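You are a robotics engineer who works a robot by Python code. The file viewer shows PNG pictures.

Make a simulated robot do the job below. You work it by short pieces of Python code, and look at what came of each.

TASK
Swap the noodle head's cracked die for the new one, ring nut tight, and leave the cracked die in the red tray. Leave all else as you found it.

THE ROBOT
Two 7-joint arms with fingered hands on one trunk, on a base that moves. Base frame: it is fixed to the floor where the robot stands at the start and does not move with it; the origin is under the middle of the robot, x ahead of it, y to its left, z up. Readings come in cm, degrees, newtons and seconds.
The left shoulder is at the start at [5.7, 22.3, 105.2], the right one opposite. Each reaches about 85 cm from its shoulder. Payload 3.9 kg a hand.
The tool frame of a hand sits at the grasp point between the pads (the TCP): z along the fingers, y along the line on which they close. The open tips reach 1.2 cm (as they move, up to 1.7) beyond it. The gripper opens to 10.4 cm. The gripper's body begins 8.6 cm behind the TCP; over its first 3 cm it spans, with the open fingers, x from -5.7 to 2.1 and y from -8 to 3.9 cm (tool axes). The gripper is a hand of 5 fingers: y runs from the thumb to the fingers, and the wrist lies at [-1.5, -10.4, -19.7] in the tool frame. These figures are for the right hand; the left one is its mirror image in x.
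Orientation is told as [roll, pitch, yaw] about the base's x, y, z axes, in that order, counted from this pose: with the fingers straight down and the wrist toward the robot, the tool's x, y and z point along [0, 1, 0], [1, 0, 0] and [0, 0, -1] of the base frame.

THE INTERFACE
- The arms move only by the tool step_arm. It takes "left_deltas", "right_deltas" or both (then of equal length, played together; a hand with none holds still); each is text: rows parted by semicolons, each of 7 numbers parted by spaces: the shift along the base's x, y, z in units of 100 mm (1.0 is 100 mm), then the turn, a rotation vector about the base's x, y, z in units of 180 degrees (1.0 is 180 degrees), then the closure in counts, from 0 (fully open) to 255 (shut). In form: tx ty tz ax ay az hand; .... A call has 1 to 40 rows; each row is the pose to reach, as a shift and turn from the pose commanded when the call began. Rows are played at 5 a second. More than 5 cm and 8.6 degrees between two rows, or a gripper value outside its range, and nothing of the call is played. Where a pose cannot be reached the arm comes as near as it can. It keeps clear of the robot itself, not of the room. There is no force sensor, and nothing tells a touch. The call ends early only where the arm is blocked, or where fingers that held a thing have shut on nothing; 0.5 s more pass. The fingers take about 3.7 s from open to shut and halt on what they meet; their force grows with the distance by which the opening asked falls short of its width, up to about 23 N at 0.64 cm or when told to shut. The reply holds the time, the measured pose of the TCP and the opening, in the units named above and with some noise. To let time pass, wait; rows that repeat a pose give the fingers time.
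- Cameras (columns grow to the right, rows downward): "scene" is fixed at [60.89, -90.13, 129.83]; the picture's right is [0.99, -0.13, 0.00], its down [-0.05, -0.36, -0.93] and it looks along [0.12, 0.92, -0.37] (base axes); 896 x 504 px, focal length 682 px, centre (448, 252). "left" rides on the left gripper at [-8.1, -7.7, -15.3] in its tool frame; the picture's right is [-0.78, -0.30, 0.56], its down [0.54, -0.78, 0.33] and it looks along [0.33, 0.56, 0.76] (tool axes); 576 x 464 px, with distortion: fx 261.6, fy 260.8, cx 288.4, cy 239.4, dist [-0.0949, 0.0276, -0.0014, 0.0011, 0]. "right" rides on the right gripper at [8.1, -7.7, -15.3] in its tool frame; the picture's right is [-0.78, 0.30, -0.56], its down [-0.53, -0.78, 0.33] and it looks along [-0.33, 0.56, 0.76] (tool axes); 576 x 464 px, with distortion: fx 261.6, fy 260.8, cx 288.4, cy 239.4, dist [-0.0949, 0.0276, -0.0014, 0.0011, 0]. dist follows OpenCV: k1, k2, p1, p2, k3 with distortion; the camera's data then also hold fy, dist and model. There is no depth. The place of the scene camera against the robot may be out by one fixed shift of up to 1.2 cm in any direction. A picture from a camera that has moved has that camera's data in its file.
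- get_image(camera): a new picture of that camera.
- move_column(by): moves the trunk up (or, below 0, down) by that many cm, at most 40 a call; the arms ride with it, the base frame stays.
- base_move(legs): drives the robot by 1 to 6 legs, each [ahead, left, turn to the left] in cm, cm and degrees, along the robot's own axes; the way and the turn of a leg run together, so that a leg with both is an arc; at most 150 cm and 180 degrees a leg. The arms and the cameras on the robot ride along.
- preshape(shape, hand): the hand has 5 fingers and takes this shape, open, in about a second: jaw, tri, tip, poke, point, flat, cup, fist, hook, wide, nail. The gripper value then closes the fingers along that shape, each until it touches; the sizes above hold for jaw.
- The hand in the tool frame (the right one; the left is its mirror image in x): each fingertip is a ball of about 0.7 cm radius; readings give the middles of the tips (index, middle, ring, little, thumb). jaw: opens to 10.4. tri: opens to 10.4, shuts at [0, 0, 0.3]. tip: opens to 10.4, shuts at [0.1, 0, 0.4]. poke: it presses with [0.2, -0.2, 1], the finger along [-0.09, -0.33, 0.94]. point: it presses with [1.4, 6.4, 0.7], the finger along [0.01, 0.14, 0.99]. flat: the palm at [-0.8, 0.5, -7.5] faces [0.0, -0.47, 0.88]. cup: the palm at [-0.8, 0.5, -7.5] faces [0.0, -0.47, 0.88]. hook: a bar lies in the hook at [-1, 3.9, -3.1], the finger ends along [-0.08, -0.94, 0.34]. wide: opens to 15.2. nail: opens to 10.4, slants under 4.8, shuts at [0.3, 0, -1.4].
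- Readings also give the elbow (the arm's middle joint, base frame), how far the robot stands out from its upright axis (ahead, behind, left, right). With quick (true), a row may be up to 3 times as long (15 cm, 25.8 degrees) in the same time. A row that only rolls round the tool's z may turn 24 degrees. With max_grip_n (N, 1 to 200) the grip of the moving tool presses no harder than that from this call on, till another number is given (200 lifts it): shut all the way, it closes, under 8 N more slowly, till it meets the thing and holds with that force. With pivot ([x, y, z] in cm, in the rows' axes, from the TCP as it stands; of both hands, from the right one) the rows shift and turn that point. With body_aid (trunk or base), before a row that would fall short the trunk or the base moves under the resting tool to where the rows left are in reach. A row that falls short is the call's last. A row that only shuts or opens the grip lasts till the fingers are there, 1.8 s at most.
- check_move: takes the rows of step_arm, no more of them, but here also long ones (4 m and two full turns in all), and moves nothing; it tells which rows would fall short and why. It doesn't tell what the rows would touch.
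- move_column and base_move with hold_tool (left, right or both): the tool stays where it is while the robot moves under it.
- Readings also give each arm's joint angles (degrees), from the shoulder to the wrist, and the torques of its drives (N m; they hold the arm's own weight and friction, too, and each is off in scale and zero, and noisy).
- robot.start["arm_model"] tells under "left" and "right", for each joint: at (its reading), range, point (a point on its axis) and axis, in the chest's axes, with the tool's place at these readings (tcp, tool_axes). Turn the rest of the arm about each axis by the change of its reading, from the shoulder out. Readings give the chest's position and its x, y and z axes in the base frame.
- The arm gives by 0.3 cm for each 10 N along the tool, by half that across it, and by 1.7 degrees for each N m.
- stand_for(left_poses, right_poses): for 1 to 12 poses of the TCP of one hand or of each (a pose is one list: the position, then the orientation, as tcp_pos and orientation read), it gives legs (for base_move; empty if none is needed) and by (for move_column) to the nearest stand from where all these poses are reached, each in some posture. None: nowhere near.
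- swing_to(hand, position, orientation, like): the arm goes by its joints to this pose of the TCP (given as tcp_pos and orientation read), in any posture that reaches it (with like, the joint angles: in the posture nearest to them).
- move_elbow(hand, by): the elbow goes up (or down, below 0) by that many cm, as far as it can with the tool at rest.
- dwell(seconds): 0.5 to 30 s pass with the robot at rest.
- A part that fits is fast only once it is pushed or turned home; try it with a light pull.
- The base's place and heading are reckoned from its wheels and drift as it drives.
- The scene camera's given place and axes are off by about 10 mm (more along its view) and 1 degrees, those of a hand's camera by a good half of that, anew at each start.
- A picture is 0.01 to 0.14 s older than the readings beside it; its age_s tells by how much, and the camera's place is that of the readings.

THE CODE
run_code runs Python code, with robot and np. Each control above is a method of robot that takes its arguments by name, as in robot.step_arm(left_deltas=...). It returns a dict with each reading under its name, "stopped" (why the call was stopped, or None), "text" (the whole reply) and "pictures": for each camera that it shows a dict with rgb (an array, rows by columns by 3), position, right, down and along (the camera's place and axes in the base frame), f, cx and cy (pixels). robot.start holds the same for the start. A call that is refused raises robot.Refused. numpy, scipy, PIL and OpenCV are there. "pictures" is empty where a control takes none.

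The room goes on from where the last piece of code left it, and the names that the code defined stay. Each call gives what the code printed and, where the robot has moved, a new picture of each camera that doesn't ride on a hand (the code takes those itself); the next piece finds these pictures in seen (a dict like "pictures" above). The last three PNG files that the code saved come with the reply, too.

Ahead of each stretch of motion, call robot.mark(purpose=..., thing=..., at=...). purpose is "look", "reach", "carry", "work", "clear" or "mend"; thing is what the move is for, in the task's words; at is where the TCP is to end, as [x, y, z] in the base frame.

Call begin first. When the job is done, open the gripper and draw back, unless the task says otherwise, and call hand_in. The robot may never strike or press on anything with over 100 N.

Request:
begin()

```text
The code runs in /workdir/runs/start0.
time: 0.0
left_tcp_pos: [28.72, 44.05, 114.27]
left_orientation: [-0.1, 0.1, 0.1]
left_finger_gap: 10.36
left_shape: jaw
left_fingertips: [[-0.7, 5.74, 0.35], [1.06, 5.92, 0.32], [2.84, 5.98, -0.07], [4.29, 5.72, -1.83], [-0.04, -5.93, 0.21]]
left_joint angles: [63.0, 115.4, -6.3, 111.0, 116.7, -91.6, 16.2]
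left_joint torques: [0.45, 7.18, 5.14, -2.55, -0.22, 0.63, 0.07]
left_elbow: [-4.39, 51.88, 115.15]
right_tcp_pos: [43.29, 5.44, 111.83]
right_orientation: [-0.1, 0.1, -0.1]
right_finger_gap: 10.37
right_shape: jaw
right_fingertips: [[0.61, 5.82, 0.29], [-1.12, 5.89, 0.43], [-2.7, 5.91, -0.02], [-4.32, 5.59, -1.9], [-0.02, -5.87, 0.26]]
right_joint angles: [134.4, 9.3, -78.8, 93.9, -91.3, 100.9, -95.7]
right_joint torques: [13.56, 2.18, 3.85, -4.36, -0.84, -0.22, -0.13]
right_elbow: [32.6, -25.66, 124.02]
trunk travel left (down, up): [-17.6, 21.5]
robot x, y, heading: [-0.3, 0.07, 0.1]
stands out: [50.9, 42.4, 59.6, 31.3]
chest position: [1.82, 0.22, 105.75]
chest axes: [[0.9862, -0.0004, -0.1654], [0.0, 1.0, -0.0021], [0.1654, 0.0021, 0.9862]]
at 0 s; pictures: scene
```

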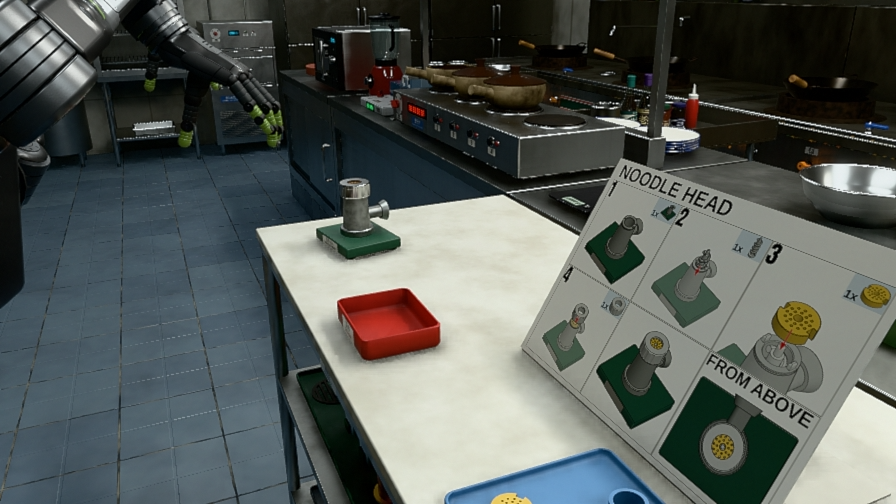

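```python
from PIL import Image
import json
print(robot.start.keys())
print(robot.start['arm_model'])
P={}
for c in ['scene','left','right']:
    r=robot.get_image(camera=c)
    p=r['pictures'][c]; P[c]=p
    print(c,{k:v for k,v in p.items() if k!='rgb'})
    Image.fromarray(p['rgb']).resize((p['rgb'].shape[1]*2,p['rgb'].shape[0]*2),Image.LANCZOS).save(c+'.png')
print(r['text'])
```

```text
dict_keys(['stopped', 'text', 'time', 'left_tcp_pos', 'left_orientation', 'left_finger_gap', 'left_shape', 'left_fingertips', 'left_joint angles', 'left_joint torques', 'left_elbow', 'right_tcp_pos', 'right_orientation', 'right_finger_gap', 'right_shape', 'right_fingertips', 'right_joint angles', 'right_joint torques', 'right_elbow', 'trunk travel left (down, up)', 'robot x, y, heading', 'stands out', 'chest position', 'chest axes', 'pictures', 'arm_model'])
{'left': {'at': [63.02, 115.39, -6.29, 110.96, 116.73, -91.59, 16.24], 'range': [[-66.0, 170.0], [-23.0, 147.0], [-147.0, 147.0], [2.0, 144.0], [-164.0, 164.0], [-115.0, 115.0], [-172.0, 172.0]], 'point': [[3.95, 15.13, 0.09], [3.95, 22.08, 0.1], [0.19, 30.95, 2.03], [-7.5, 51.75, 8.22], [-1.64, 50.75, 16.11], [11.52, 44.98, 30.82], [15.52, 45.0, 27.03]], 'axis': [[0.0004, -1.0, -0.0021], [0.4534, -0.0017, 0.8913], [0.3825, -0.9028, -0.1963], [0.7505, 0.4276, -0.5039], [-0.6401, 0.2805, -0.7153], [-0.1906, -0.9598, -0.2059], [-0.7262, -0.0032, 0.6875]], 'slides': [False, False, False, False, False, False, False], 'tcp': [25.11, 43.56, 13.1], 'tool_axes': [[-0.0017, 1.0, 0.0029], [0.9861, 0.0012, 0.1663], [0.1663, 0.0031, -0.9861]]}, 'right': {'at': [134.41, 9.26, -78.83, 93.89, -91.3, 100.87, -95.68], 'range': [[-66.0, 170.0], [-23.0, 147.0], [-147.0, 147.0], [2.0, 144.0], [-164.0, 164.0], [-115.0, 115.0], [-172.0, 172.0]], 'point':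 [[3.96, -15.58, 0.02], [3.97, -22.53, 0.01], [10.89, -24.13, 6.8], [27.01, -25.91, 23.13], [27.73, -16.65, 26.52], [26.27, 3.43, 30.7], [30.26, 3.44, 26.91]], 'axis': [[0.0004, -1.0, -0.0021], [0.7, 0.0018, -0.7141], [0.7048, -0.1622, 0.6906], [-0.709, -0.1928, 0.6784], [-0.0709, 0.9765, 0.2035], [-0.6854, 0.1006, -0.7212], [0.7251, 0.003, -0.6886]], 'slides': [False, False, False, False, False, False, False], 'tcp': [39.82, 5.0, 12.97], 'tool_axes': [[-0.001, 1.0, 0.0033], [0.9864, 0.0004, 0.1647], [0.1647, 0.0034, -0.9863]]}}
scene {'position': array([ 60.89, -90.13, 129.83]), 'right': array([ 0.9916, -0.1295,  0.    ]), 'down': array([-0.0475, -0.3641, -0.9302]), 'along': array([ 0.1204,  0.9223, -0.3672]), 'f': 681.6, 'cx': 448.0, 'cy': 252.0, 'age_s': 0.083}
left {'position': array([ 21.21,  35.96, 129.54]), 'right': array([-0.296 , -0.7772, -0.5552]), 'down': array([-0.7771,  0.534 , -0.3332]), 'along': array([ 0.5555,  0.3328, -0.762 ]), 'f': 261.6, 'cx': 288.4, 'cy': 239.4, 'fy': 260.8, 'dist': array([-0.0949,  0.0276, -0.0014,  0.0011,  0.    ]), 'model': 'radial', 'age_s': 0.029}
right {'position': array([ 35.7 ,  13.74, 127.13]), 'right': array([ 0.2946, -0.7762,  0.5574]), 'down': array([-0.7782, -0.5333, -0.3315]), 'along': array([ 0.5545, -0.3362, -0.7612]), 'f': 261.6, 'cx': 288.4, 'cy': 239.4, 'fy': 260.8, 'dist': array([-0.0949,  0.0276, -0.0014,  0.0011,  0.    ]), 'model': 'radial', 'age_s': 0.035}
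taken
at 0 s; pictures: scene.png, left.png, right.png
```

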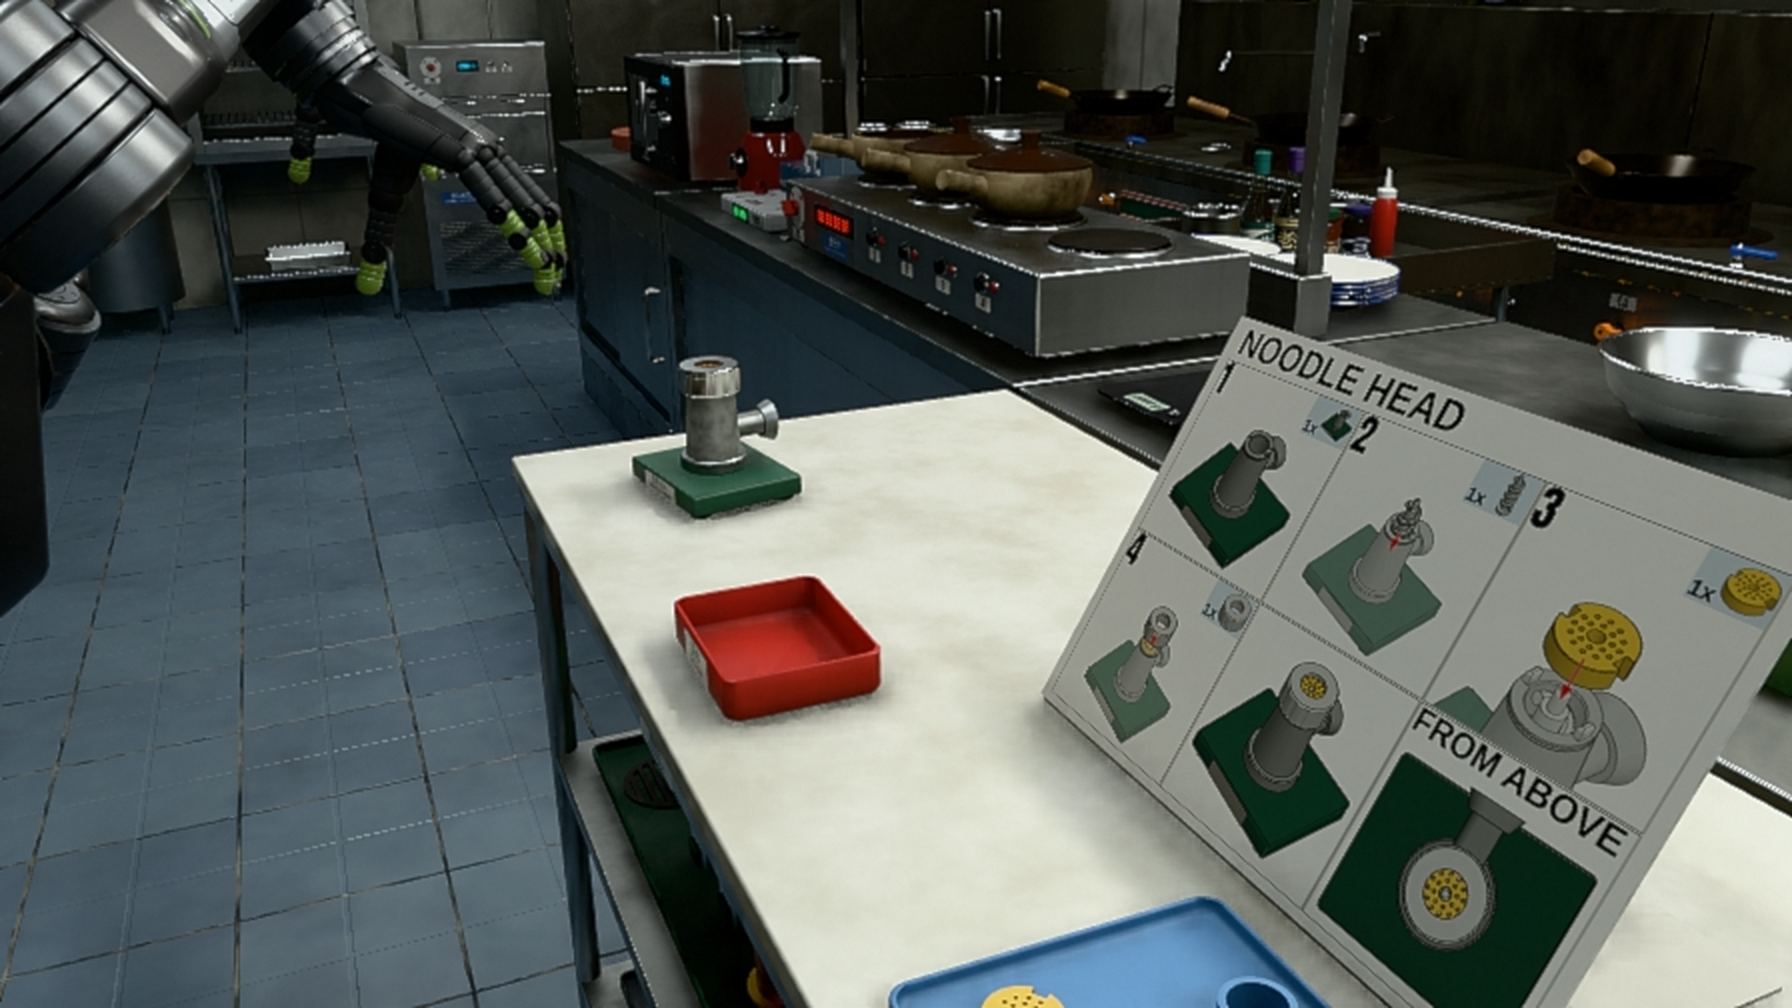

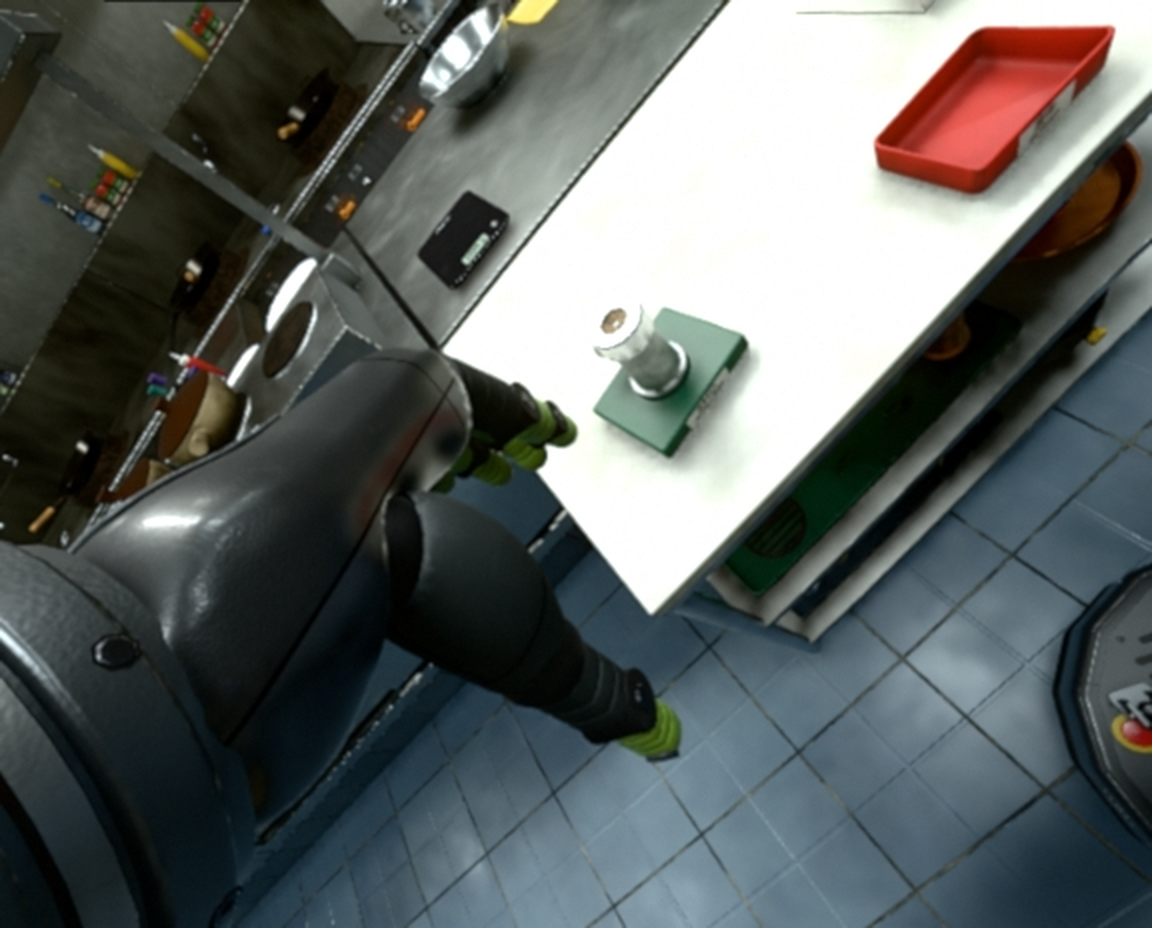

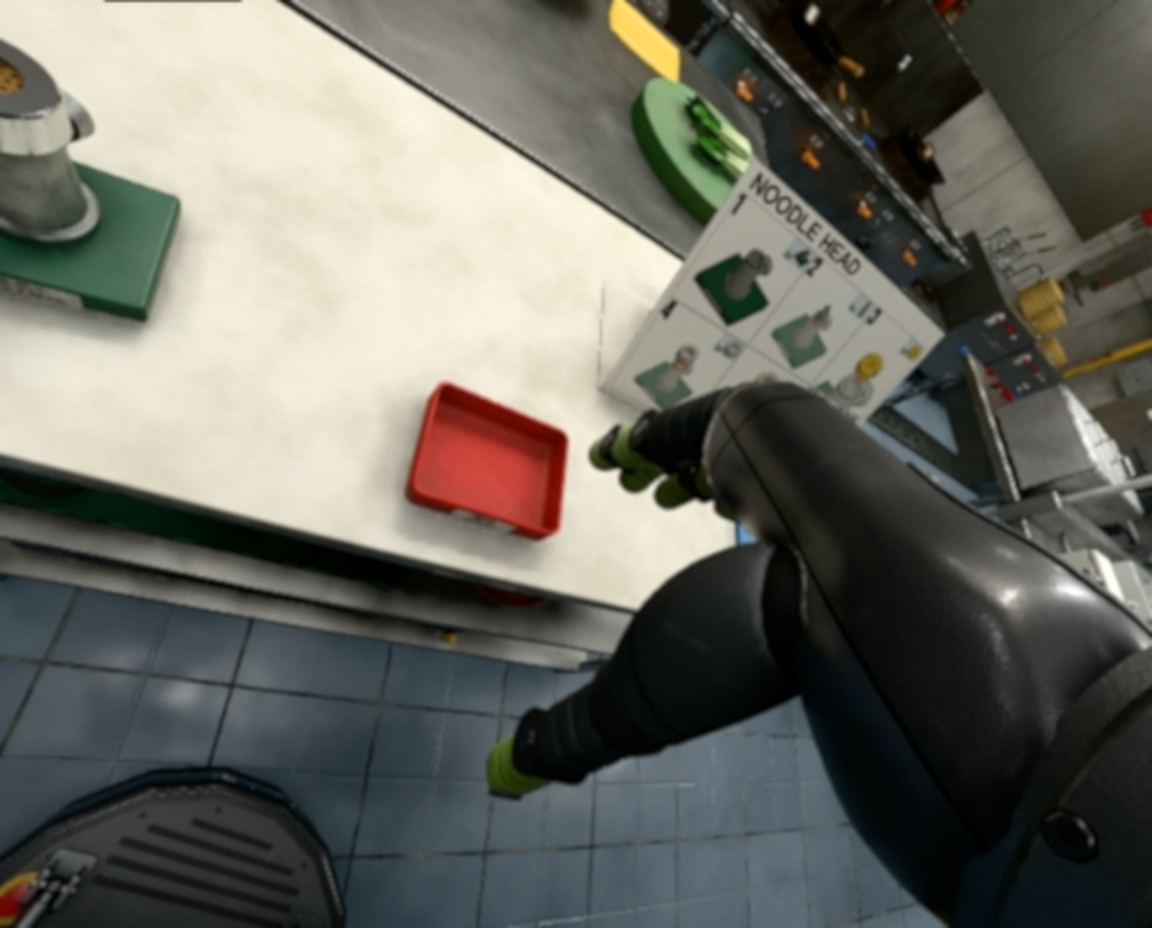

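```python
import cv2
def grab(c,n=1):
    ims=[]
    for i in range(n):
        p=robot.get_image(camera=c)['pictures'][c]
        ims.append(p['rgb'].astype(np.float32))
    p=dict(p); p['rgb']=np.clip(np.mean(ims,0)+.5,0,255).astype(np.uint8)
    return p
def crop(p,x0,y0,x1,y1,s,name,grid=False,gamma=1.0):
    im=p['rgb'][y0:y1,x0:x1]
    if gamma!=1: im=(255*(im/255.)**gamma).astype(np.uint8)
    im=cv2.resize(im,None,fx=s,fy=s,interpolation=cv2.INTER_CUBIC)
    Image.fromarray(im).save(name)
    return im
S0=grab('scene',6);L0=grab('left',6);R0=grab('right',6)
crop(S0,305,165,415,270,9,'a.png')
crop(S0,680,260,896,504,5,'b.png')
crop(S0,430,430,690,504,6,'c.png')
```

```text
at 0 s; pictures: a.png, b.png, c.png
```

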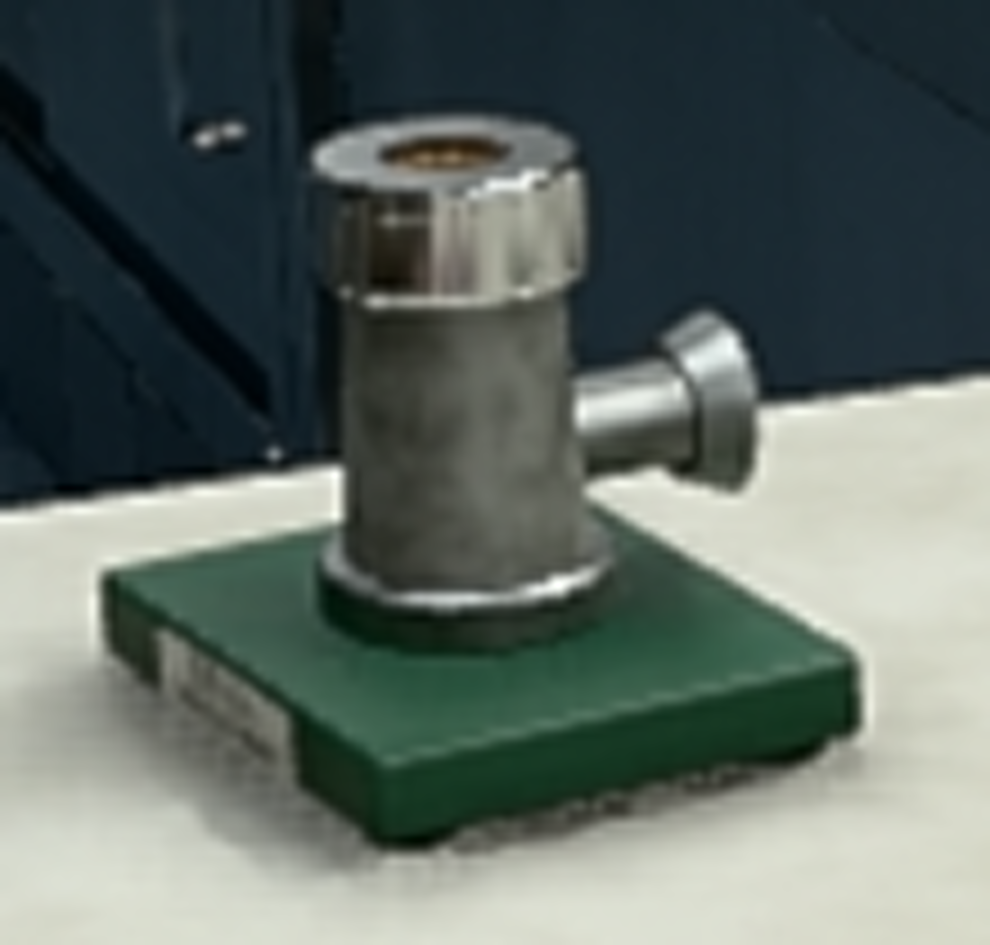

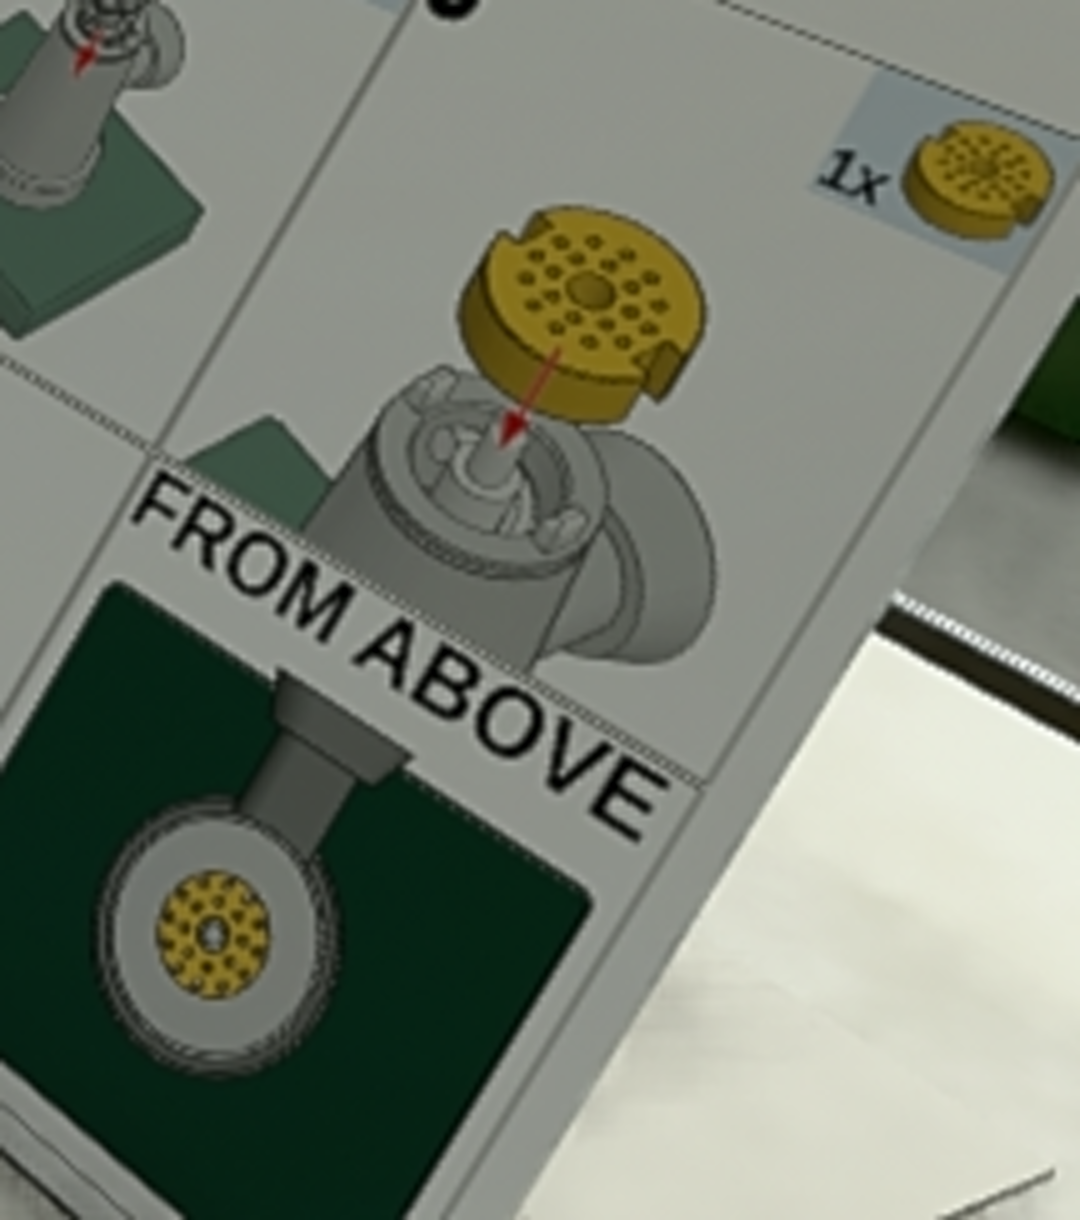

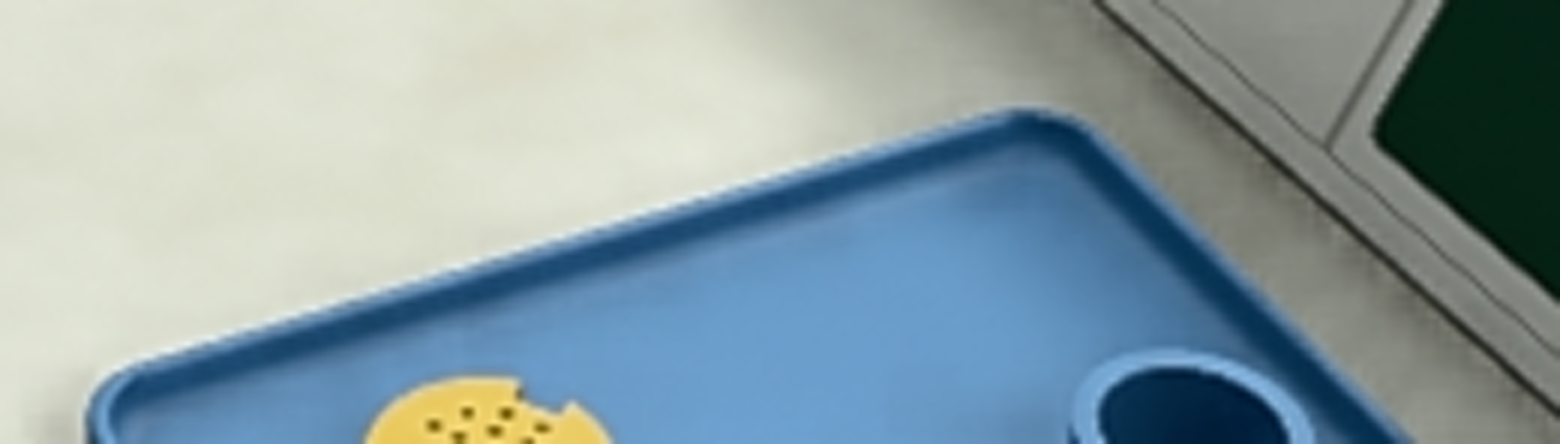

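```python
crop(S0,520,170,780,440,4,'a.png',gamma=0.7)
crop(L0,280,135,390,240,9,'b.png')
crop(R0,0,5,110,175,6,'c.png')
```

```text
at 0 s; pictures: a.png, b.png, c.png
```

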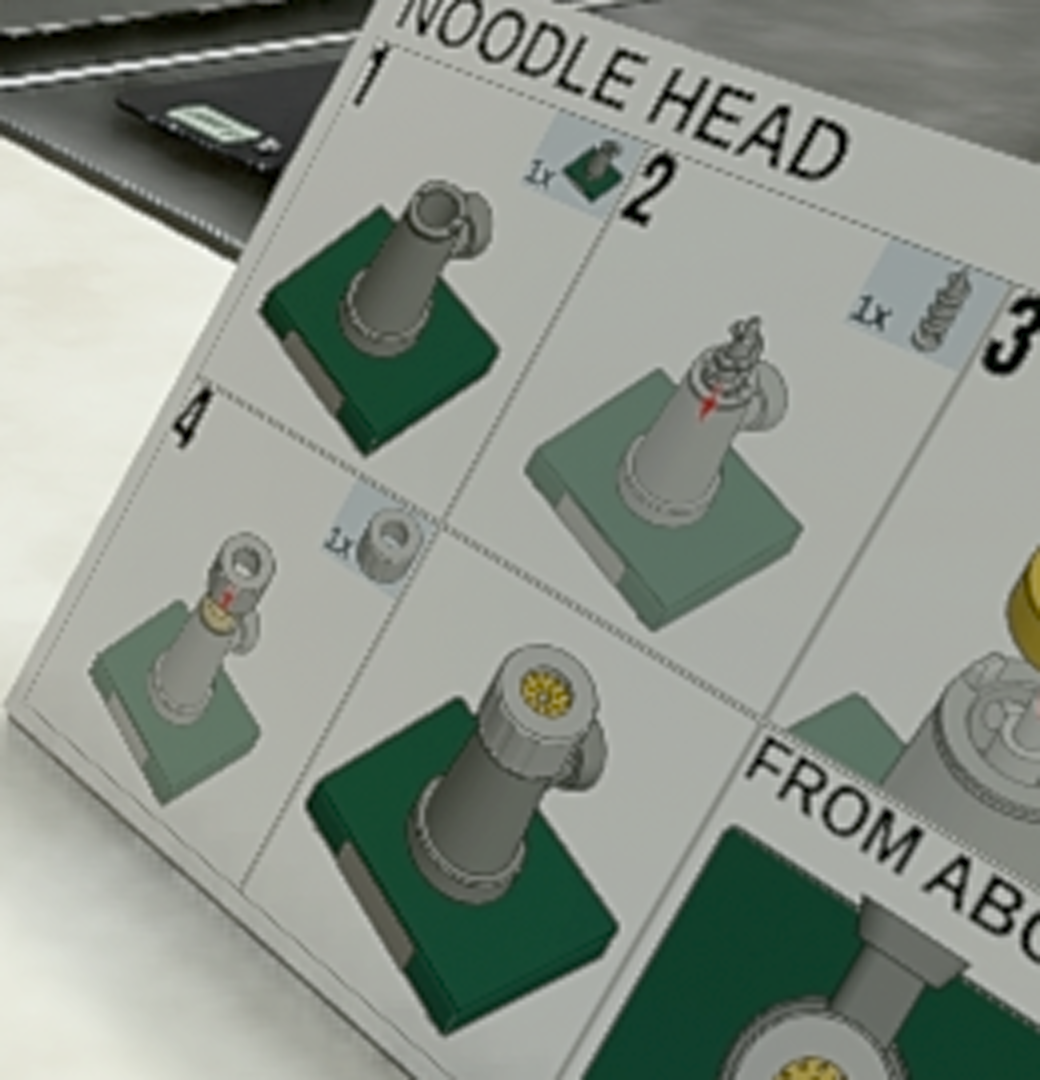

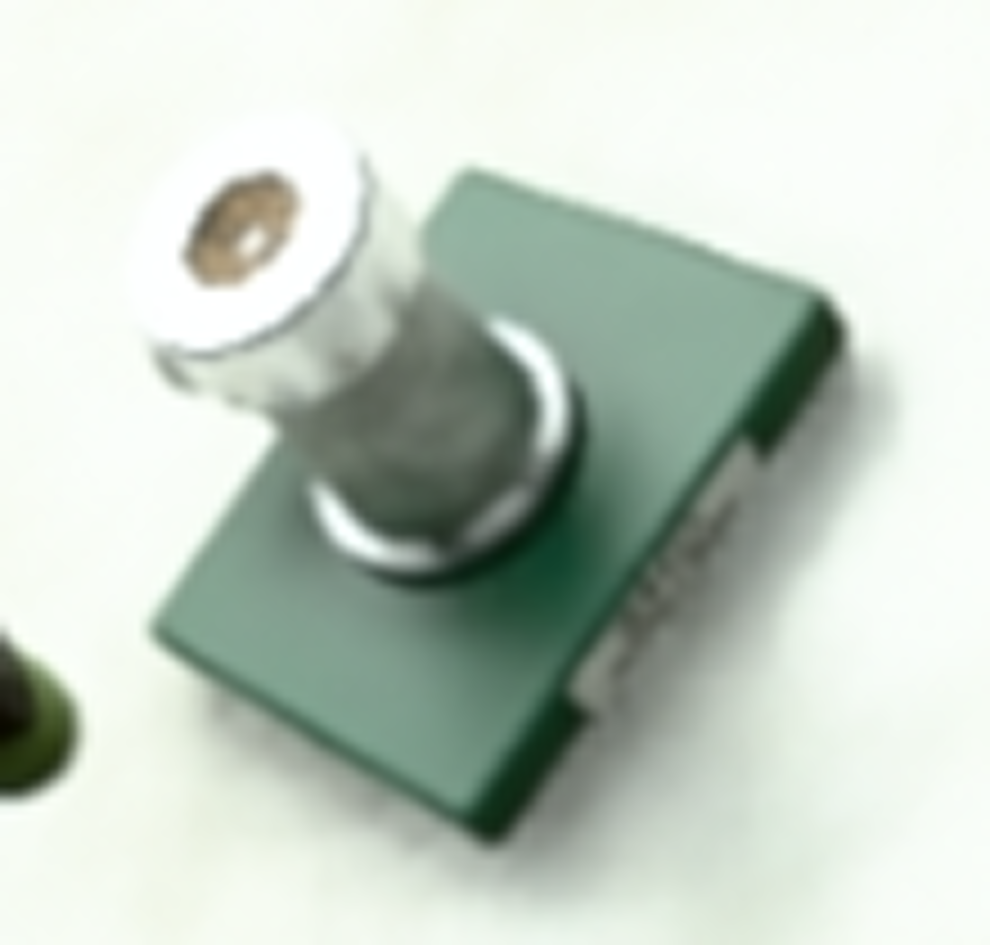

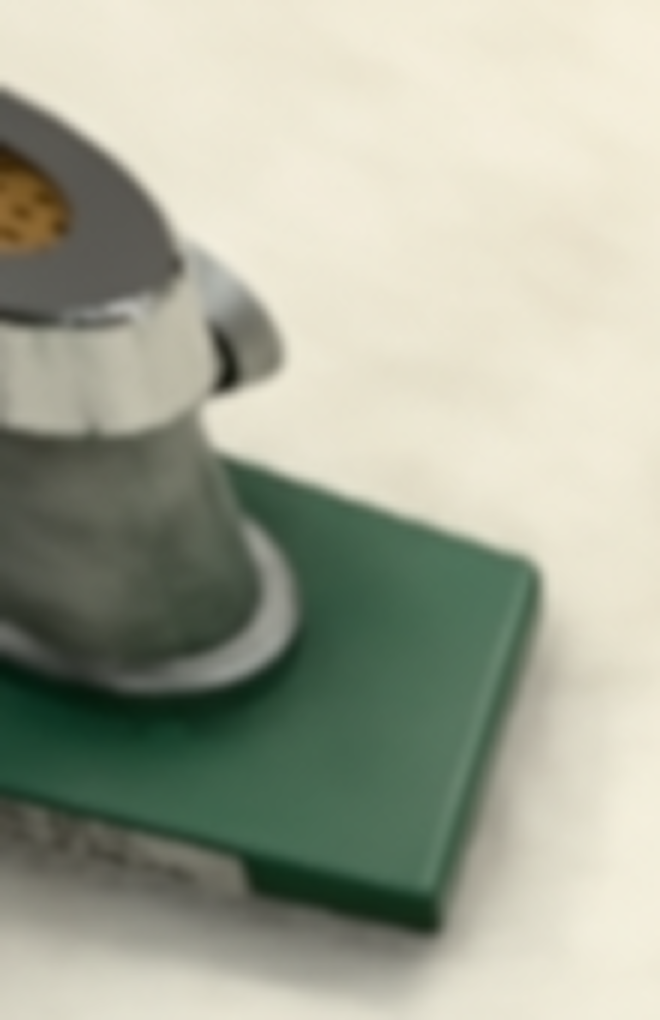

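```python
from scipy.spatial.transform import Rotation as Rot
from scipy.optimize import least_squares
np.set_printoptions(precision=2,suppress=True,linewidth=150)
def Kd(p):
    K=np.array([[p['f'],0,p['cx']],[0,p.get('fy',p['f']),p['cy']],[0,0,1.]])
    return K,np.array(p.get('dist',np.zeros(5)),float)
def Rc(p): return np.array([p['right'],p['down'],p['along']]).T
def ray(p,u,v):
    K,d=Kd(p)
    n=cv2.undistortPointsIter(np.array([[[u,v]]],float),K,d,None,None,(cv2.TERM_CRITERIA_COUNT|cv2.TERM_CRITERIA_EPS,100,1e-9))[0,0]
    r=Rc(p)@np.array([n[0],n[1],1]); return np.array(p['position'],float),r/np.linalg.norm(r)
def proj(p,X):
    X=np.atleast_2d(X).astype(float); K,d=Kd(p)
    Xc=(X-p['position'])@Rc(p)
    x=Xc[:,0]/Xc[:,2];y=Xc[:,1]/Xc[:,2];r2=x*x+y*y
    k=1+d[0]*r2+d[1]*r2*r2
    xd=x*k+2*d[2]*x*y+d[3]*(r2+2*x*x); yd=y*k+d[2]*(r2+2*y*y)+2*d[3]*x*y
    return np.c_[K[0,0]*xd+K[0,2],K[1,1]*yd+K[1,2]]
def tri(*obs):
    A=np.zeros((3,3));b=np.zeros(3);rs=[]
    for p,u,v in obs:
        o,r=ray(p,u,v);M=np.eye(3)-np.outer(r,r);A+=M;b+=M@o;rs.append((o,M))
    X=np.linalg.solve(A,b);return X,np.array([np.linalg.norm(M@(X-o)) for o,M in rs])
def onz(p,u,v,z):
    o,r=ray(p,u,v);return o+r*(z-o[2])/r[2]
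s=lambda x,y:(S0,305+x/9-.5,165+y/9-.5)
l=lambda x,y:(L0,280+x/9-.5,135+y/9-.5)
r_=lambda x,y:(R0,x/6-.5,5+y/6-.5)
print('nut top',tri(s(447,155),l(242,228)))
print('base near right top',tri(s(388,768),l(822,295),r_(435,895)))
print('base far right top',tri(s(855,655),l(468,168),r_(535,565)))
print('base near left top',tri(s(103,575),l(475,820)))
print('base far left top',tri(s(560,485),l(150,628)))
h=lambda p,x,y:(p,x/2-.5,y/2-.5)
print('table corner',tri(h(S0,513,459),h(L0,652,612)))
print('table far corner',tri(h(S0,1005,390),h(L0,442,350)))
print('red rim NL',tri(h(S0,675,600),h(L0,978,175),h(R0,405,490)))
print('red rim FL',tri(h(S0,815,575),h(L0,875,143),h(R0,442,382)))
print('red rim FR',tri(h(S0,882,650),h(L0,978,28),h(R0,568,433)))
print('red rim NR',tri(h(S0,725,685),h(L0,1115,28),h(R0,548,540)))
```

```text
nut top (array([59.82, 41.61, 93.82]), array([0.68, 0.68]))
base near right top (array([57.71, 33.22, 83.09]), array([0.87, 1.02, 1.23]))
base far right top (array([68.01, 38.27, 83.37]), array([0.95, 0.95, 1.22]))
base near left top (array([51.3 , 45.53, 82.75]), array([0.39, 0.39]))
base far left top (array([61.94, 50.83, 82.86]), array([0.56, 0.56]))
table corner (array([37.71, 55.02, 79.82]), array([0.37, 0.37]))
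table far corner (array([96.17, 72.42, 80.64]), array([0.65, 0.65]))
red rim NL (array([56.14,  8.65, 84.05]), array([0.63, 1.28, 1.22]))
red rim FL (array([67.49, 11.14, 84.4 ]), array([0.63, 1.04, 1.  ]))
red rim FR (array([71.45, -2.87, 84.51]), array([0.64, 0.99, 0.83]))
red rim NR (array([59.93, -5.8 , 84.11]), array([0.6 , 1.61, 1.37]))
at 0 s; pictures: none, as the robot has not moved
```

```python
print('edge',onz(*h(S0,513,459),80.3),onz(*h(S0,797,1005),80.3))
print('edge R',onz(*h(R0,5,455),80.3),onz(*h(R0,635,610),80.3))
print('edge L',onz(*h(L0,652,612),80.3),onz(*h(L0,1150,95),80.3))
c=lambda x,y:(S0,430+x/6-.5,430+y/6-.5)
print('die',onz(*c(490,455),82),onz(*c(365,455),82),onz(*c(615,455),82),onz(*c(545,392),82))
print('blue corners',onz(*c(80,385),82),onz(*c(1055,100),82),'cup',onz(*c(1195,420),84))
print('card',tri(h(S0,1043,695),h(R0,603,388)),tri(h(S0,1243,317),h(R0,755,160)), onz(*h(S0,1375,1000),80.5))
print('card TR',onz(*h(R0,945,333),103))
print('estop',tri(h(L0,1135,730),h(R0,12,897)))
for z in (20,30):
  print([onz(*h(R0,*q),z) for q in [(100,785),(200,768),(290,820),(343,920)]])
AM=robot.start['arm_model']
R00=np.array([[0,1,0],[1,0,0],[0,0,-1.]]).T
def ori2R(o): return Rot.from_euler('xyz',o,degrees=True).as_matrix()@R00
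def R2ori(R): return Rot.from_matrix(R@R00.T).as_euler('xyz',degrees=True)
def fk(hand,q,full=False):
    m=AM[hand];R=np.eye(3);t=np.zeros(3);pts=[]
    for i in range(7):
        a=np.array(m['axis'][i]);p=np.array(m['point'][i])
        pts.append(R@p+t)
        Ri=cv2.Rodrigues(a/np.linalg.norm(a)*np.radians(q[i]-m['at'][i]))[0]
        t=t+R@(p-Ri@p);R=R@Ri
    out=(R@np.array(m['tcp'])+t,R@np.array(m['tool_axes']).T)
    return out+(np.array(pts),) if full else out
st=robot.start
C0=np.array(st['chest axes']).T;c0=np.array(st['chest position'])
for hd in('left','right'):
    p,R,pts=fk(hd,st[hd+'_joint angles'],True);print(C0@p+c0,R2ori(C0@R));print(pts@C0.T+c0)
print(robot.stand_for(right_poses=[[60,42,93,0,0,y] for y in (0,45,90,135)]+[[74,-33,82,0,0,-20]]))
```

```text
edge [37.69 53.1  80.3 ] [ 63.   -34.32  80.3 ]
edge R [43.71 34.23 80.3 ] [ 59.09 -19.49  80.3 ]
edge L [37.92 55.   80.3 ] [56.4 -7.1 80.3]
die [ 73.95 -38.14  82.  ] [ 71.91 -37.87  82.  ] [ 75.98 -38.4   82.  ] [ 75.18 -36.81  82.  ]
blue corners [ 67.48 -35.63  82.  ] [ 86.29 -30.46  82.  ] cup [ 84.68 -41.    84.  ]
card (array([83.02, -5.26, 81.09]), array([0.54, 0.54])) (array([ 97.09,  -0.7 , 107.69]), array([0.62, 0.62])) [ 92.44 -38.02  80.5 ]
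card TR [130.72 -57.52 103.  ]
estop (array([10.27, 19.47, 36.94]), array([0.51, 0.51]))
[array([19.07, 20.51, 20.  ]), array([25.13,  9.84, 20.  ]), array([22.6 , -6.68, 20.  ]), array([ 11.72, -22.06,  20.  ])]
[array([20.62, 19.88, 30.  ]), array([26.12, 10.21, 30.  ]), array([23.82, -4.77, 30.  ]), array([ 13.96, -18.72,  30.  ])]
[ 28.75  43.8  114.4 ] [ 0.13 -0.    0.04]
[[  5.73  15.35 105.15]
 [  5.73  22.3  105.15]
 [  2.34  31.17 107.66]
 [ -4.22  51.99 114.99]
 [  2.87  51.   121.8 ]
 [ 18.29  45.24 134.13]
 [ 21.61  45.26 129.73]]
[ 43.24   5.2  111.96] [0.08 0.05 0.01]
[[  5.73 -15.36 105.15]
 [  5.74 -22.31 105.15]
 [ 13.68 -23.91 110.7 ]
 [ 32.28 -25.68 124.14]
 [ 33.56 -16.41 127.35]
 [ 32.81   3.68 131.69]
 [ 36.12   3.68 127.29]]
{'stopped': None, 'text': 'legs: [[15.0, 22.5, 0.0], [0.0, 0.0, 30.0]]\nby: 0.0', 'legs': [[15.0, 22.5, 0.0], [0.0, 0.0, 30.0]], 'by': 0.0, 'pictures': {}}
at 0 s; pictures: scene
```

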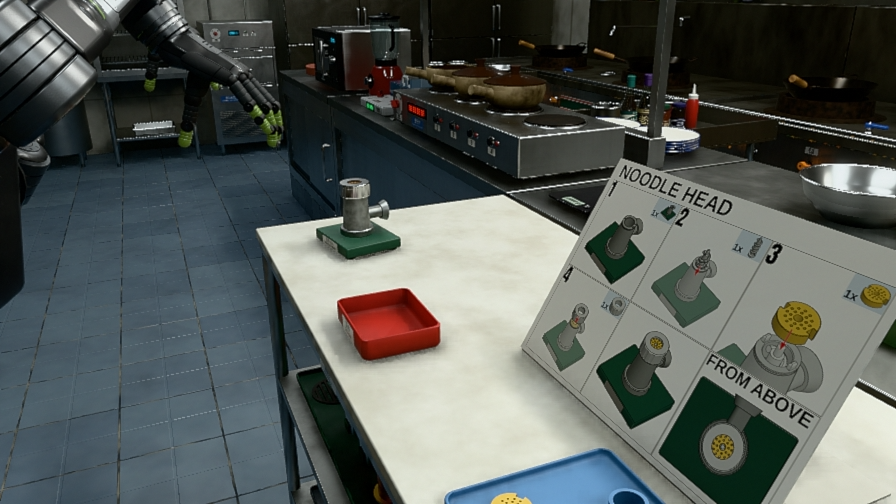

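```python
def fkJ(hand,q):
    m=AM[hand];R=np.eye(3);t=np.zeros(3);pts=[];ax=[]
    for i in range(7):
        a=np.array(m['axis'][i]);p=np.array(m['point'][i])
        pts.append(R@p+t);ax.append(R@a)
        Ri=cv2.Rodrigues(a*np.radians(q[i]-m['at'][i]))[0]
        t=t+R@(p-Ri@p);R=R@Ri
    P=R@np.array(m['tcp'])+t;pts=np.array(pts);ax=np.array(ax)
    J=np.r_[np.cross(ax,P-pts).T,ax.T*20]
    return P,R@np.array(m['tool_axes']).T,J,pts
def ik(hand,P,R,q0,C,c,it=80):
    P=C.T@(np.array(P)-c);R=C.T@R;q=np.array(q0,float);rg=np.array(AM[hand]['range']);mid=rg.mean(1);hw=(rg[:,1]-rg[:,0])/2
    for k in range(it):
        p,r,J,pts=fkJ(hand,q)
        e=np.r_[P-p,20*Rot.from_matrix(R@r.T).as_rotvec()]
        en=np.linalg.norm(e); e2=e*min(1,6/max(en,1e-9))
        Jp=J.T@np.linalg.inv(J@J.T+4*np.eye(6))
        g=-((q-mid)/hw)**5*0.15*(k<it-10)
        n=np.linalg.svd(J)[2][-1]
        q=np.clip(q+np.degrees(Jp@e2+n*(n@g)),rg[:,0],rg[:,1])
    return q,en,min((q-rg[:,0]).min(),(rg[:,1]-q).min()),pts@C.T+c
def Rz(a): return Rot.from_euler('z',a,degrees=True).as_matrix()
def stand(n,t,hd,dz):
    xy=Rz(16)@np.array([n,t,0]);return Rz(hd)@C0,xy+Rz(hd)@(c0-[-.3,.07,0])+[0,0,dz],xy
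def Rleft(hd,tilt):
    z=Rz(hd)@np.array([np.cos(np.radians(tilt)),0,-np.sin(np.radians(tilt))]);y=Rz(hd)@np.array([0,1,0]);return np.array([np.cross(y,z),y,z]).T
for cfg in [(13,7,16,0),(13,7,16,12),(13,12,16,10),(13,10,25,10)]:
    C,cc,xy=stand(*cfg);print('cfg',cfg,xy)
    q=st['right_joint angles']
    for y in (25,0,-20,-40,25,60,90,120,140,160):
        q,e,mg,pts=ik('right',[60,42,93],ori2R([0,0,y]),q,C,cc,50);print(' head',y,np.round(q),round(e,1),round(mg),pts[3])
    q=st['right_joint angles']
    for y in (-20,-45,-70):
        q,e,mg,pts=ik('right',[74,-38,82],ori2R([0,0,y]),q,C,cc,60);print(' die',y,np.round(q),round(e,1),round(mg),pts[3])
    q,e,mg,pts=ik('left',[60,42,88.5],Rleft(-15,5),st['left_joint angles'],C,cc);print(' left',np.round(q),round(e,1),round(mg),pts[3])
```

```text
cfg (13, 7, 16, 0) [10.57 10.31  0.  ]
 head 25 [ 116.   -9.  -98.   68. -106.   73. -107.] 0.0 14 [ 50.09   5.96 113.97]
 head 0 [ 117.  -19. -101.   57. -104.   86.  -88.] 0.0 4 [ 47.08  10.32 114.09]
 head -20 [ 115.  -23. -100.   41. -104.   97.  -79.] 4.9 0 [ 45.83  12.33 112.64]
 head -40 [ 113.  -23. -102.   24. -103.  106.  -71.] 14.6 0 [ 46.1   12.4  111.49]
 head 25 [ 116.   -9.  -98.   68. -106.   73. -107.] 0.0 14 [ 50.07   5.96 114.  ]
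 head 60 [ 111.   -2.  -93.   69.  -96.   58. -148.] 0.0 21 [ 52.49   2.12 111.78]
 head 90 [ 100.   -4.  -75.   57.  -89.   67. -172.] 7.9 0 [ 52.66   3.43 106.24]
 head 120 [ 103.  -21.  -61.   16.  -80.   83. -172.] 26.5 0 [ 47.5   11.55 108.09]
 head 140 [ 103.  -22.  -56.   10.  -76.   90. -172.] 33.9 0 [ 47.18  11.95 107.92]
 head 160 [  98.  -17.  -54.   20.  -75.   99. -172.] 40.9 0 [ 46.84  12.3  108.23]
 die -20 [  89.   89.  -86.   86. -113.   54. -139.] 0.0 33 [ 33.87 -40.34 104.86]
 die -45 [  84.   84.  -80.   87. -126.   71. -109.] 0.0 38 [ 36.32 -39.3  104.16]
 die -70 [  93.   77.  -88.   81. -128.   87.  -87.] 0.0 28 [ 40.05 -37.27 104.15]
 left [ 12.   9. -14. 125. -27. -47. 117.] 0.0 19 [12.44 38.63 72.83]
cfg (13, 7, 16, 12) [10.57 10.31  0.  ]
 head 25 [ 103.  -10. -104.   69. -119.   68. -100.] 0.0 13 [ 51.11   6.52 118.76]
 head 0 [ 103.  -19. -105.   58. -116.   82.  -82.] 0.0 4 [ 48.29  10.76 118.44]
 head -20 [ 100.  -23. -102.   43. -116.   92.  -73.] 4.9 0 [ 46.77  12.58 116.8 ]
 head -40 [  98.  -23. -103.   26. -113.  100.  -64.] 14.7 0 [ 46.75  12.57 115.78]
 head 25 [ 103.  -10. -104.   69. -119.   68. -100.] 0.0 13 [ 51.12   6.51 118.72]
 head 60 [ 102.   -2. -102.   71. -106.   48. -142.] 0.0 21 [ 53.05   2.52 118.04]
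 head 90 [  92.   -3.  -85.   59.  -90.   54. -172.] 8.5 0 [ 52.72   2.66 112.99]
 head 120 [  92.  -21.  -65.   16.  -82.   74. -172.] 28.8 0 [ 47.59  11.39 113.84]
 head 140 [  92.  -22.  -59.   10.  -79.   82. -172.] 36.5 0 [ 47.24  11.83 114.01]
 head 160 [  88.  -17.  -59.   19.  -78.   91. -172.] 43.5 0 [ 46.82  12.37 114.43]
 die -20 [  75.   83.  -91.   79. -120.   36. -127.] 0.0 44 [ 36.49 -39.14 114.72]
 die -45 [  71.   79.  -84.   80. -132.   56.  -98.] 0.0 32 [ 38.33 -38.06 113.41]
 die -70 [  78.   72.  -90.   75. -130.   72.  -78.] 0.0 34 [ 41.7  -35.81 112.76]
 left [  3.  -2.  -6. 109. -39. -20. 122.] 0.0 21 [ 8.7  31.52 84.41]
cfg (13, 12, 16, 10) [ 9.19 15.12  0.  ]
 head 25 [ 107.   -1. -104.   80. -118.   68.  -99.] 0.0 22 [ 51.76   6.54 118.83]
 head 0 [ 108.   -9. -106.   72. -113.   82.  -79.] 0.0 14 [ 49.69  10.93 119.37]
 head -20 [ 107.  -17. -107.   60. -108.   91.  -67.] 0.0 6 [ 47.46  14.55 118.79]
 head -40 [ 104.  -23. -106.   42. -106.  101.  -59.] 2.1 0 [ 45.37  17.36 116.8 ]
 head 25 [ 107.   -1. -104.   80. -118.   68.  -99.] 0.0 22 [ 51.74   6.56 118.93]
 head 60 [ 105.    7. -102.   80. -105.   49. -142.] 0.0 30 [ 53.07   2.46 117.72]
 head 90 [  93.    6.  -83.   68.  -90.   57. -172.] 8.2 0 [ 52.93   2.65 111.51]
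 head 120 [  90.  -10.  -63.   33.  -85.   79. -172.] 26.2 0 [ 49.41  11.38 110.79]
 head 140 [  94.  -18.  -60.   11.  -80.   87. -172.] 36.4 0 [ 47.18  15.15 113.01]
 head 160 [  91.  -17.  -59.   16.  -78.   95. -172.] 42.9 0 [ 46.09  16.54 113.39]
 die -20 [  78.   83.  -91.   68. -106.   35. -145.] 0.0 27 [ 35.53 -34.14 112.86]
 die -45 [  75.   79.  -85.   71. -125.   52. -109.] 0.0 39 [ 37.05 -33.26 111.89]
 die -70 [  81.   72.  -90.   65. -127.   68.  -87.] 0.0 37 [ 40.37 -31.06 111.32]
 left [  4.  -4. -14. 110. -50. -27. 130.] 0.0 19 [ 8.58 35.46 82.44]
cfg (13, 10, 25, 10) [ 9.74 13.2   0.  ]
 head 25 [ 108.    8. -105.   86. -119.   71.  -93.] 0.0 31 [ 55.13   6.92 119.35]
 head 0 [ 110.   -1. -108.   78. -112.   84.  -72.] 0.0 22 [ 52.89  11.36 120.39]
 head -20 [ 110.   -8. -110.   67. -104.   92.  -60.] 0.0 15 [ 50.7   14.8  120.17]
 head -40 [ 107.  -15. -111.   52.  -98.  101.  -51.] 0.0 8 [ 48.26  17.99 118.75]
 head 25 [ 108.    8. -106.   86. -118.   71.  -92.] 0.0 31 [ 55.06   6.98 119.66]
 head 60 [ 105.   16. -103.   87. -110.   51. -134.] 0.0 38 [ 56.62   2.37 118.04]
 head 90 [  96.   18.  -88.   78.  -90.   53. -172.] 5.0 0 [ 56.83   1.65 113.01]
 head 120 [  86.    5.  -63.   53.  -88.   78. -172.] 21.7 0 [ 54.14   8.21 108.39]
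 head 140 [  93.  -11.  -60.   16.  -82.   89. -172.] 34.4 0 [ 50.2   15.92 112.6 ]
 head 160 [  93.  -13.  -58.   10.  -79.   96. -172.] 41.1 0 [ 49.41  16.89 112.8 ]
 die -20 [  69.   97.  -91.   77. -107.   29. -137.] 0.0 35 [ 36.99 -34.94 116.07]
 die -45 [  56.   94.  -75.   80. -124.   47. -100.] 0.0 40 [ 38.74 -34.18 115.63]
 die -70 [  57.   87.  -70.   76. -126.   68.  -82.] 0.0 38 [ 41.27 -32.78 113.2 ]
 left [  9.  -5. -19. 104. -43. -25. 124.] 0.0 18 [ 8.73 33.51 82.54]
at 0 s; pictures: none, as the robot has not moved
```

```python
for cfg in [(13,15,25,9),(13,18,22,9),(12,15,30,9)]:
    C,cc,xy=stand(*cfg);print('cfg',cfg,xy)
    q=st['right_joint angles']
    for y in (25,-20,-45,-60,-75,25,60,75,85):
        q,e,mg,pts=ik('right',[60,42,93],ori2R([0,0,y]),q,C,cc,50);print(' head',y,np.round(q),round(e,1),round(mg),pts[3])
    q=st['right_joint angles']
    for y in (-20,-45,-70):
        q,e,mg,pts=ik('right',[75,-39,81.5],ori2R([0,0,y]),q,C,cc,60);print(' die',y,np.round(q),round(e,1),round(mg),pts[3])
    for P_ in([50,45,89],[60,42,88.5]):
        q,e,mg,pts=ik('left',P_,Rleft(-15,5),st['left_joint angles'],C,cc);print(' left',np.round(q),round(e,1),round(mg),pts[3])
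```

```text
cfg (13, 15, 25, 9) [ 8.36 18.    0.  ]
 head 25 [ 109.   17. -104.   95. -120.   72.  -93.] 0.0 40 [ 55.1    6.81 118.87]
 head -20 [ 113.    1. -112.   79. -104.   91.  -58.] 0.0 24 [ 51.64  15.16 121.32]
 head -45 [ 112.   -7. -114.   63.  -92.  100.  -44.] 0.0 15 [ 49.41  19.1  120.47]
 head -60 [ 110.  -12. -115.   52.  -87.  106.  -37.] 0.0 9 [ 48.11  21.16 119.11]
 head -75 [ 106.  -16. -114.   38.  -84.  112.  -32.] 0.0 3 [ 46.6   23.17 117.11]
 head 25 [ 110.   16. -106.   95. -119.   71.  -93.] 0.0 39 [ 54.97   6.93 119.5 ]
 head 60 [ 106.   25. -102.   94. -109.   51. -136.] 0.0 36 [ 55.88   2.26 117.41]
 head 75 [ 103.   26.  -98.   90.  -98.   48. -162.] 0.0 10 [ 56.04   1.5  115.92]
 head 85 [  99.   26.  -91.   87.  -91.   51. -172.] 2.7 0 [ 56.08   1.51 113.58]
 die -20 [  73.   91.  -94.   58.  -82.   29. -166.] 0.0 6 [ 38.08 -29.02 113.47]
 die -45 [  61.   89.  -78.   63. -113.   42. -118.] 0.0 51 [ 38.96 -28.54 113.05]
 die -70 [  65.   83.  -77.   58. -122.   61.  -95.] 0.0 42 [ 41.55 -26.84 111.2 ]
 left [ -4.   2. -23. 121. -46. -29. 127.] 0.0 23 [-1.18 38.63 81.88]
 left [ 11.  -7. -27. 103. -54. -31. 133.] 0.0 16 [ 8.7  37.52 81.76]
cfg (13, 18, 22, 9) [ 7.53 20.89  0.  ]
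 head 25 [ 109.   18. -104.   96. -120.   71.  -96.] 0.0 41 [ 53.75   6.61 118.65]
 head -20 [ 114.    2. -112.   81. -105.   90.  -59.] 0.0 25 [ 50.84  15.17 121.47]
 head -45 [ 113.   -6. -114.   66.  -93.   99.  -45.] 0.0 16 [ 48.85  19.26 120.89]
 head -60 [ 111.  -11. -115.   56.  -87.  105.  -38.] 0.0 10 [ 47.71  21.37 119.69]
 head -75 [ 108.  -15. -115.   43.  -83.  111.  -31.] 0.0 4 [ 46.49  23.34 117.91]
 head 25 [ 110.   17. -106.   96. -119.   70.  -95.] 0.0 40 [ 53.62   6.75 119.37]
 head 60 [ 106.   25. -102.   95. -108.   50. -140.] 0.0 32 [ 54.17   2.31 117.38]
 head 75 [ 102.   27.  -96.   90.  -96.   49. -166.] 0.0 6 [ 54.3    1.66 115.39]
 head 85 [  97.   26.  -88.   86.  -91.   53. -172.] 4.2 0 [ 54.29   1.85 112.66]
 die -20 [  63.   83.  -78.   45.  -77.   33. -172.] 2.0 0 [ 38.21 -25.69 111.04]
 die -45 [  67.   82.  -80.   51. -109.   43. -129.] 0.0 43 [ 38.82 -25.3  110.98]
 die -70 [  75.   76.  -86.   46. -119.   58. -103.] 0.0 44 [ 41.82 -23.07 110.15]
 left [ -5.   2. -26. 121. -56. -32. 134.] 0.0 23 [-1.2  41.42 81.96]
 left [ 11.  -6. -30. 103. -61. -35. 139.] 0.0 17 [ 8.91 40.53 81.75]
cfg (12, 15, 30, 9) [ 7.4  17.73  0.  ]
 head 25 [ 109.   23. -104.   98. -121.   74.  -93.] 0.0 41 [ 55.87   6.85 118.54]
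 head -20 [ 114.    7. -113.   83. -104.   92.  -56.] 0.0 23 [ 52.55  15.33 121.62]
 head -45 [ 113.   -1. -116.   68.  -91.  100.  -42.] 0.0 15 [ 50.42  19.24 121.17]
 head -60 [ 112.   -5. -117.   57.  -85.  105.  -35.] 0.0 10 [ 49.29  21.19 120.06]
 head -75 [ 109.   -8. -117.   45.  -80.  111.  -28.] 0.0 4 [ 48.17  22.94 118.41]
 head 25 [ 110.   23. -106.   98. -120.   72.  -92.] 0.0 41 [ 55.74   6.99 119.28]
 head 60 [ 106.   32. -101.   97. -111.   53. -135.] 0.0 37 [ 56.5    2.2  116.97]
 head 75 [ 103.   33.  -98.   93.  -99.   48. -160.] 0.0 12 [ 56.59   1.45 115.82]
 head 85 [  99.   33.  -92.   90.  -92.   51. -172.] 2.2 0 [ 56.63   1.44 113.76]
 die -20 [  80.   96. -105.   56.  -74.   26. -171.] 0.0 1 [ 38.78 -27.84 114.16]
 die -45 [  54.   95.  -80.   62. -106.   37. -118.] 0.0 52 [ 40.05 -27.15 114.85]
 die -70 [  53.   89.  -70.   58. -116.   57.  -94.] 0.0 48 [ 42.21 -25.77 112.62]
 left [  0.   0. -27. 117. -43. -28. 123.] 0.0 23 [-1.02 37.57 81.51]
 left [ 15.  -9. -31.  97. -54. -30. 134.] 0.0 14 [ 8.59 37.15 82.23]
at 0 s; pictures: none, as the robot has not moved
```

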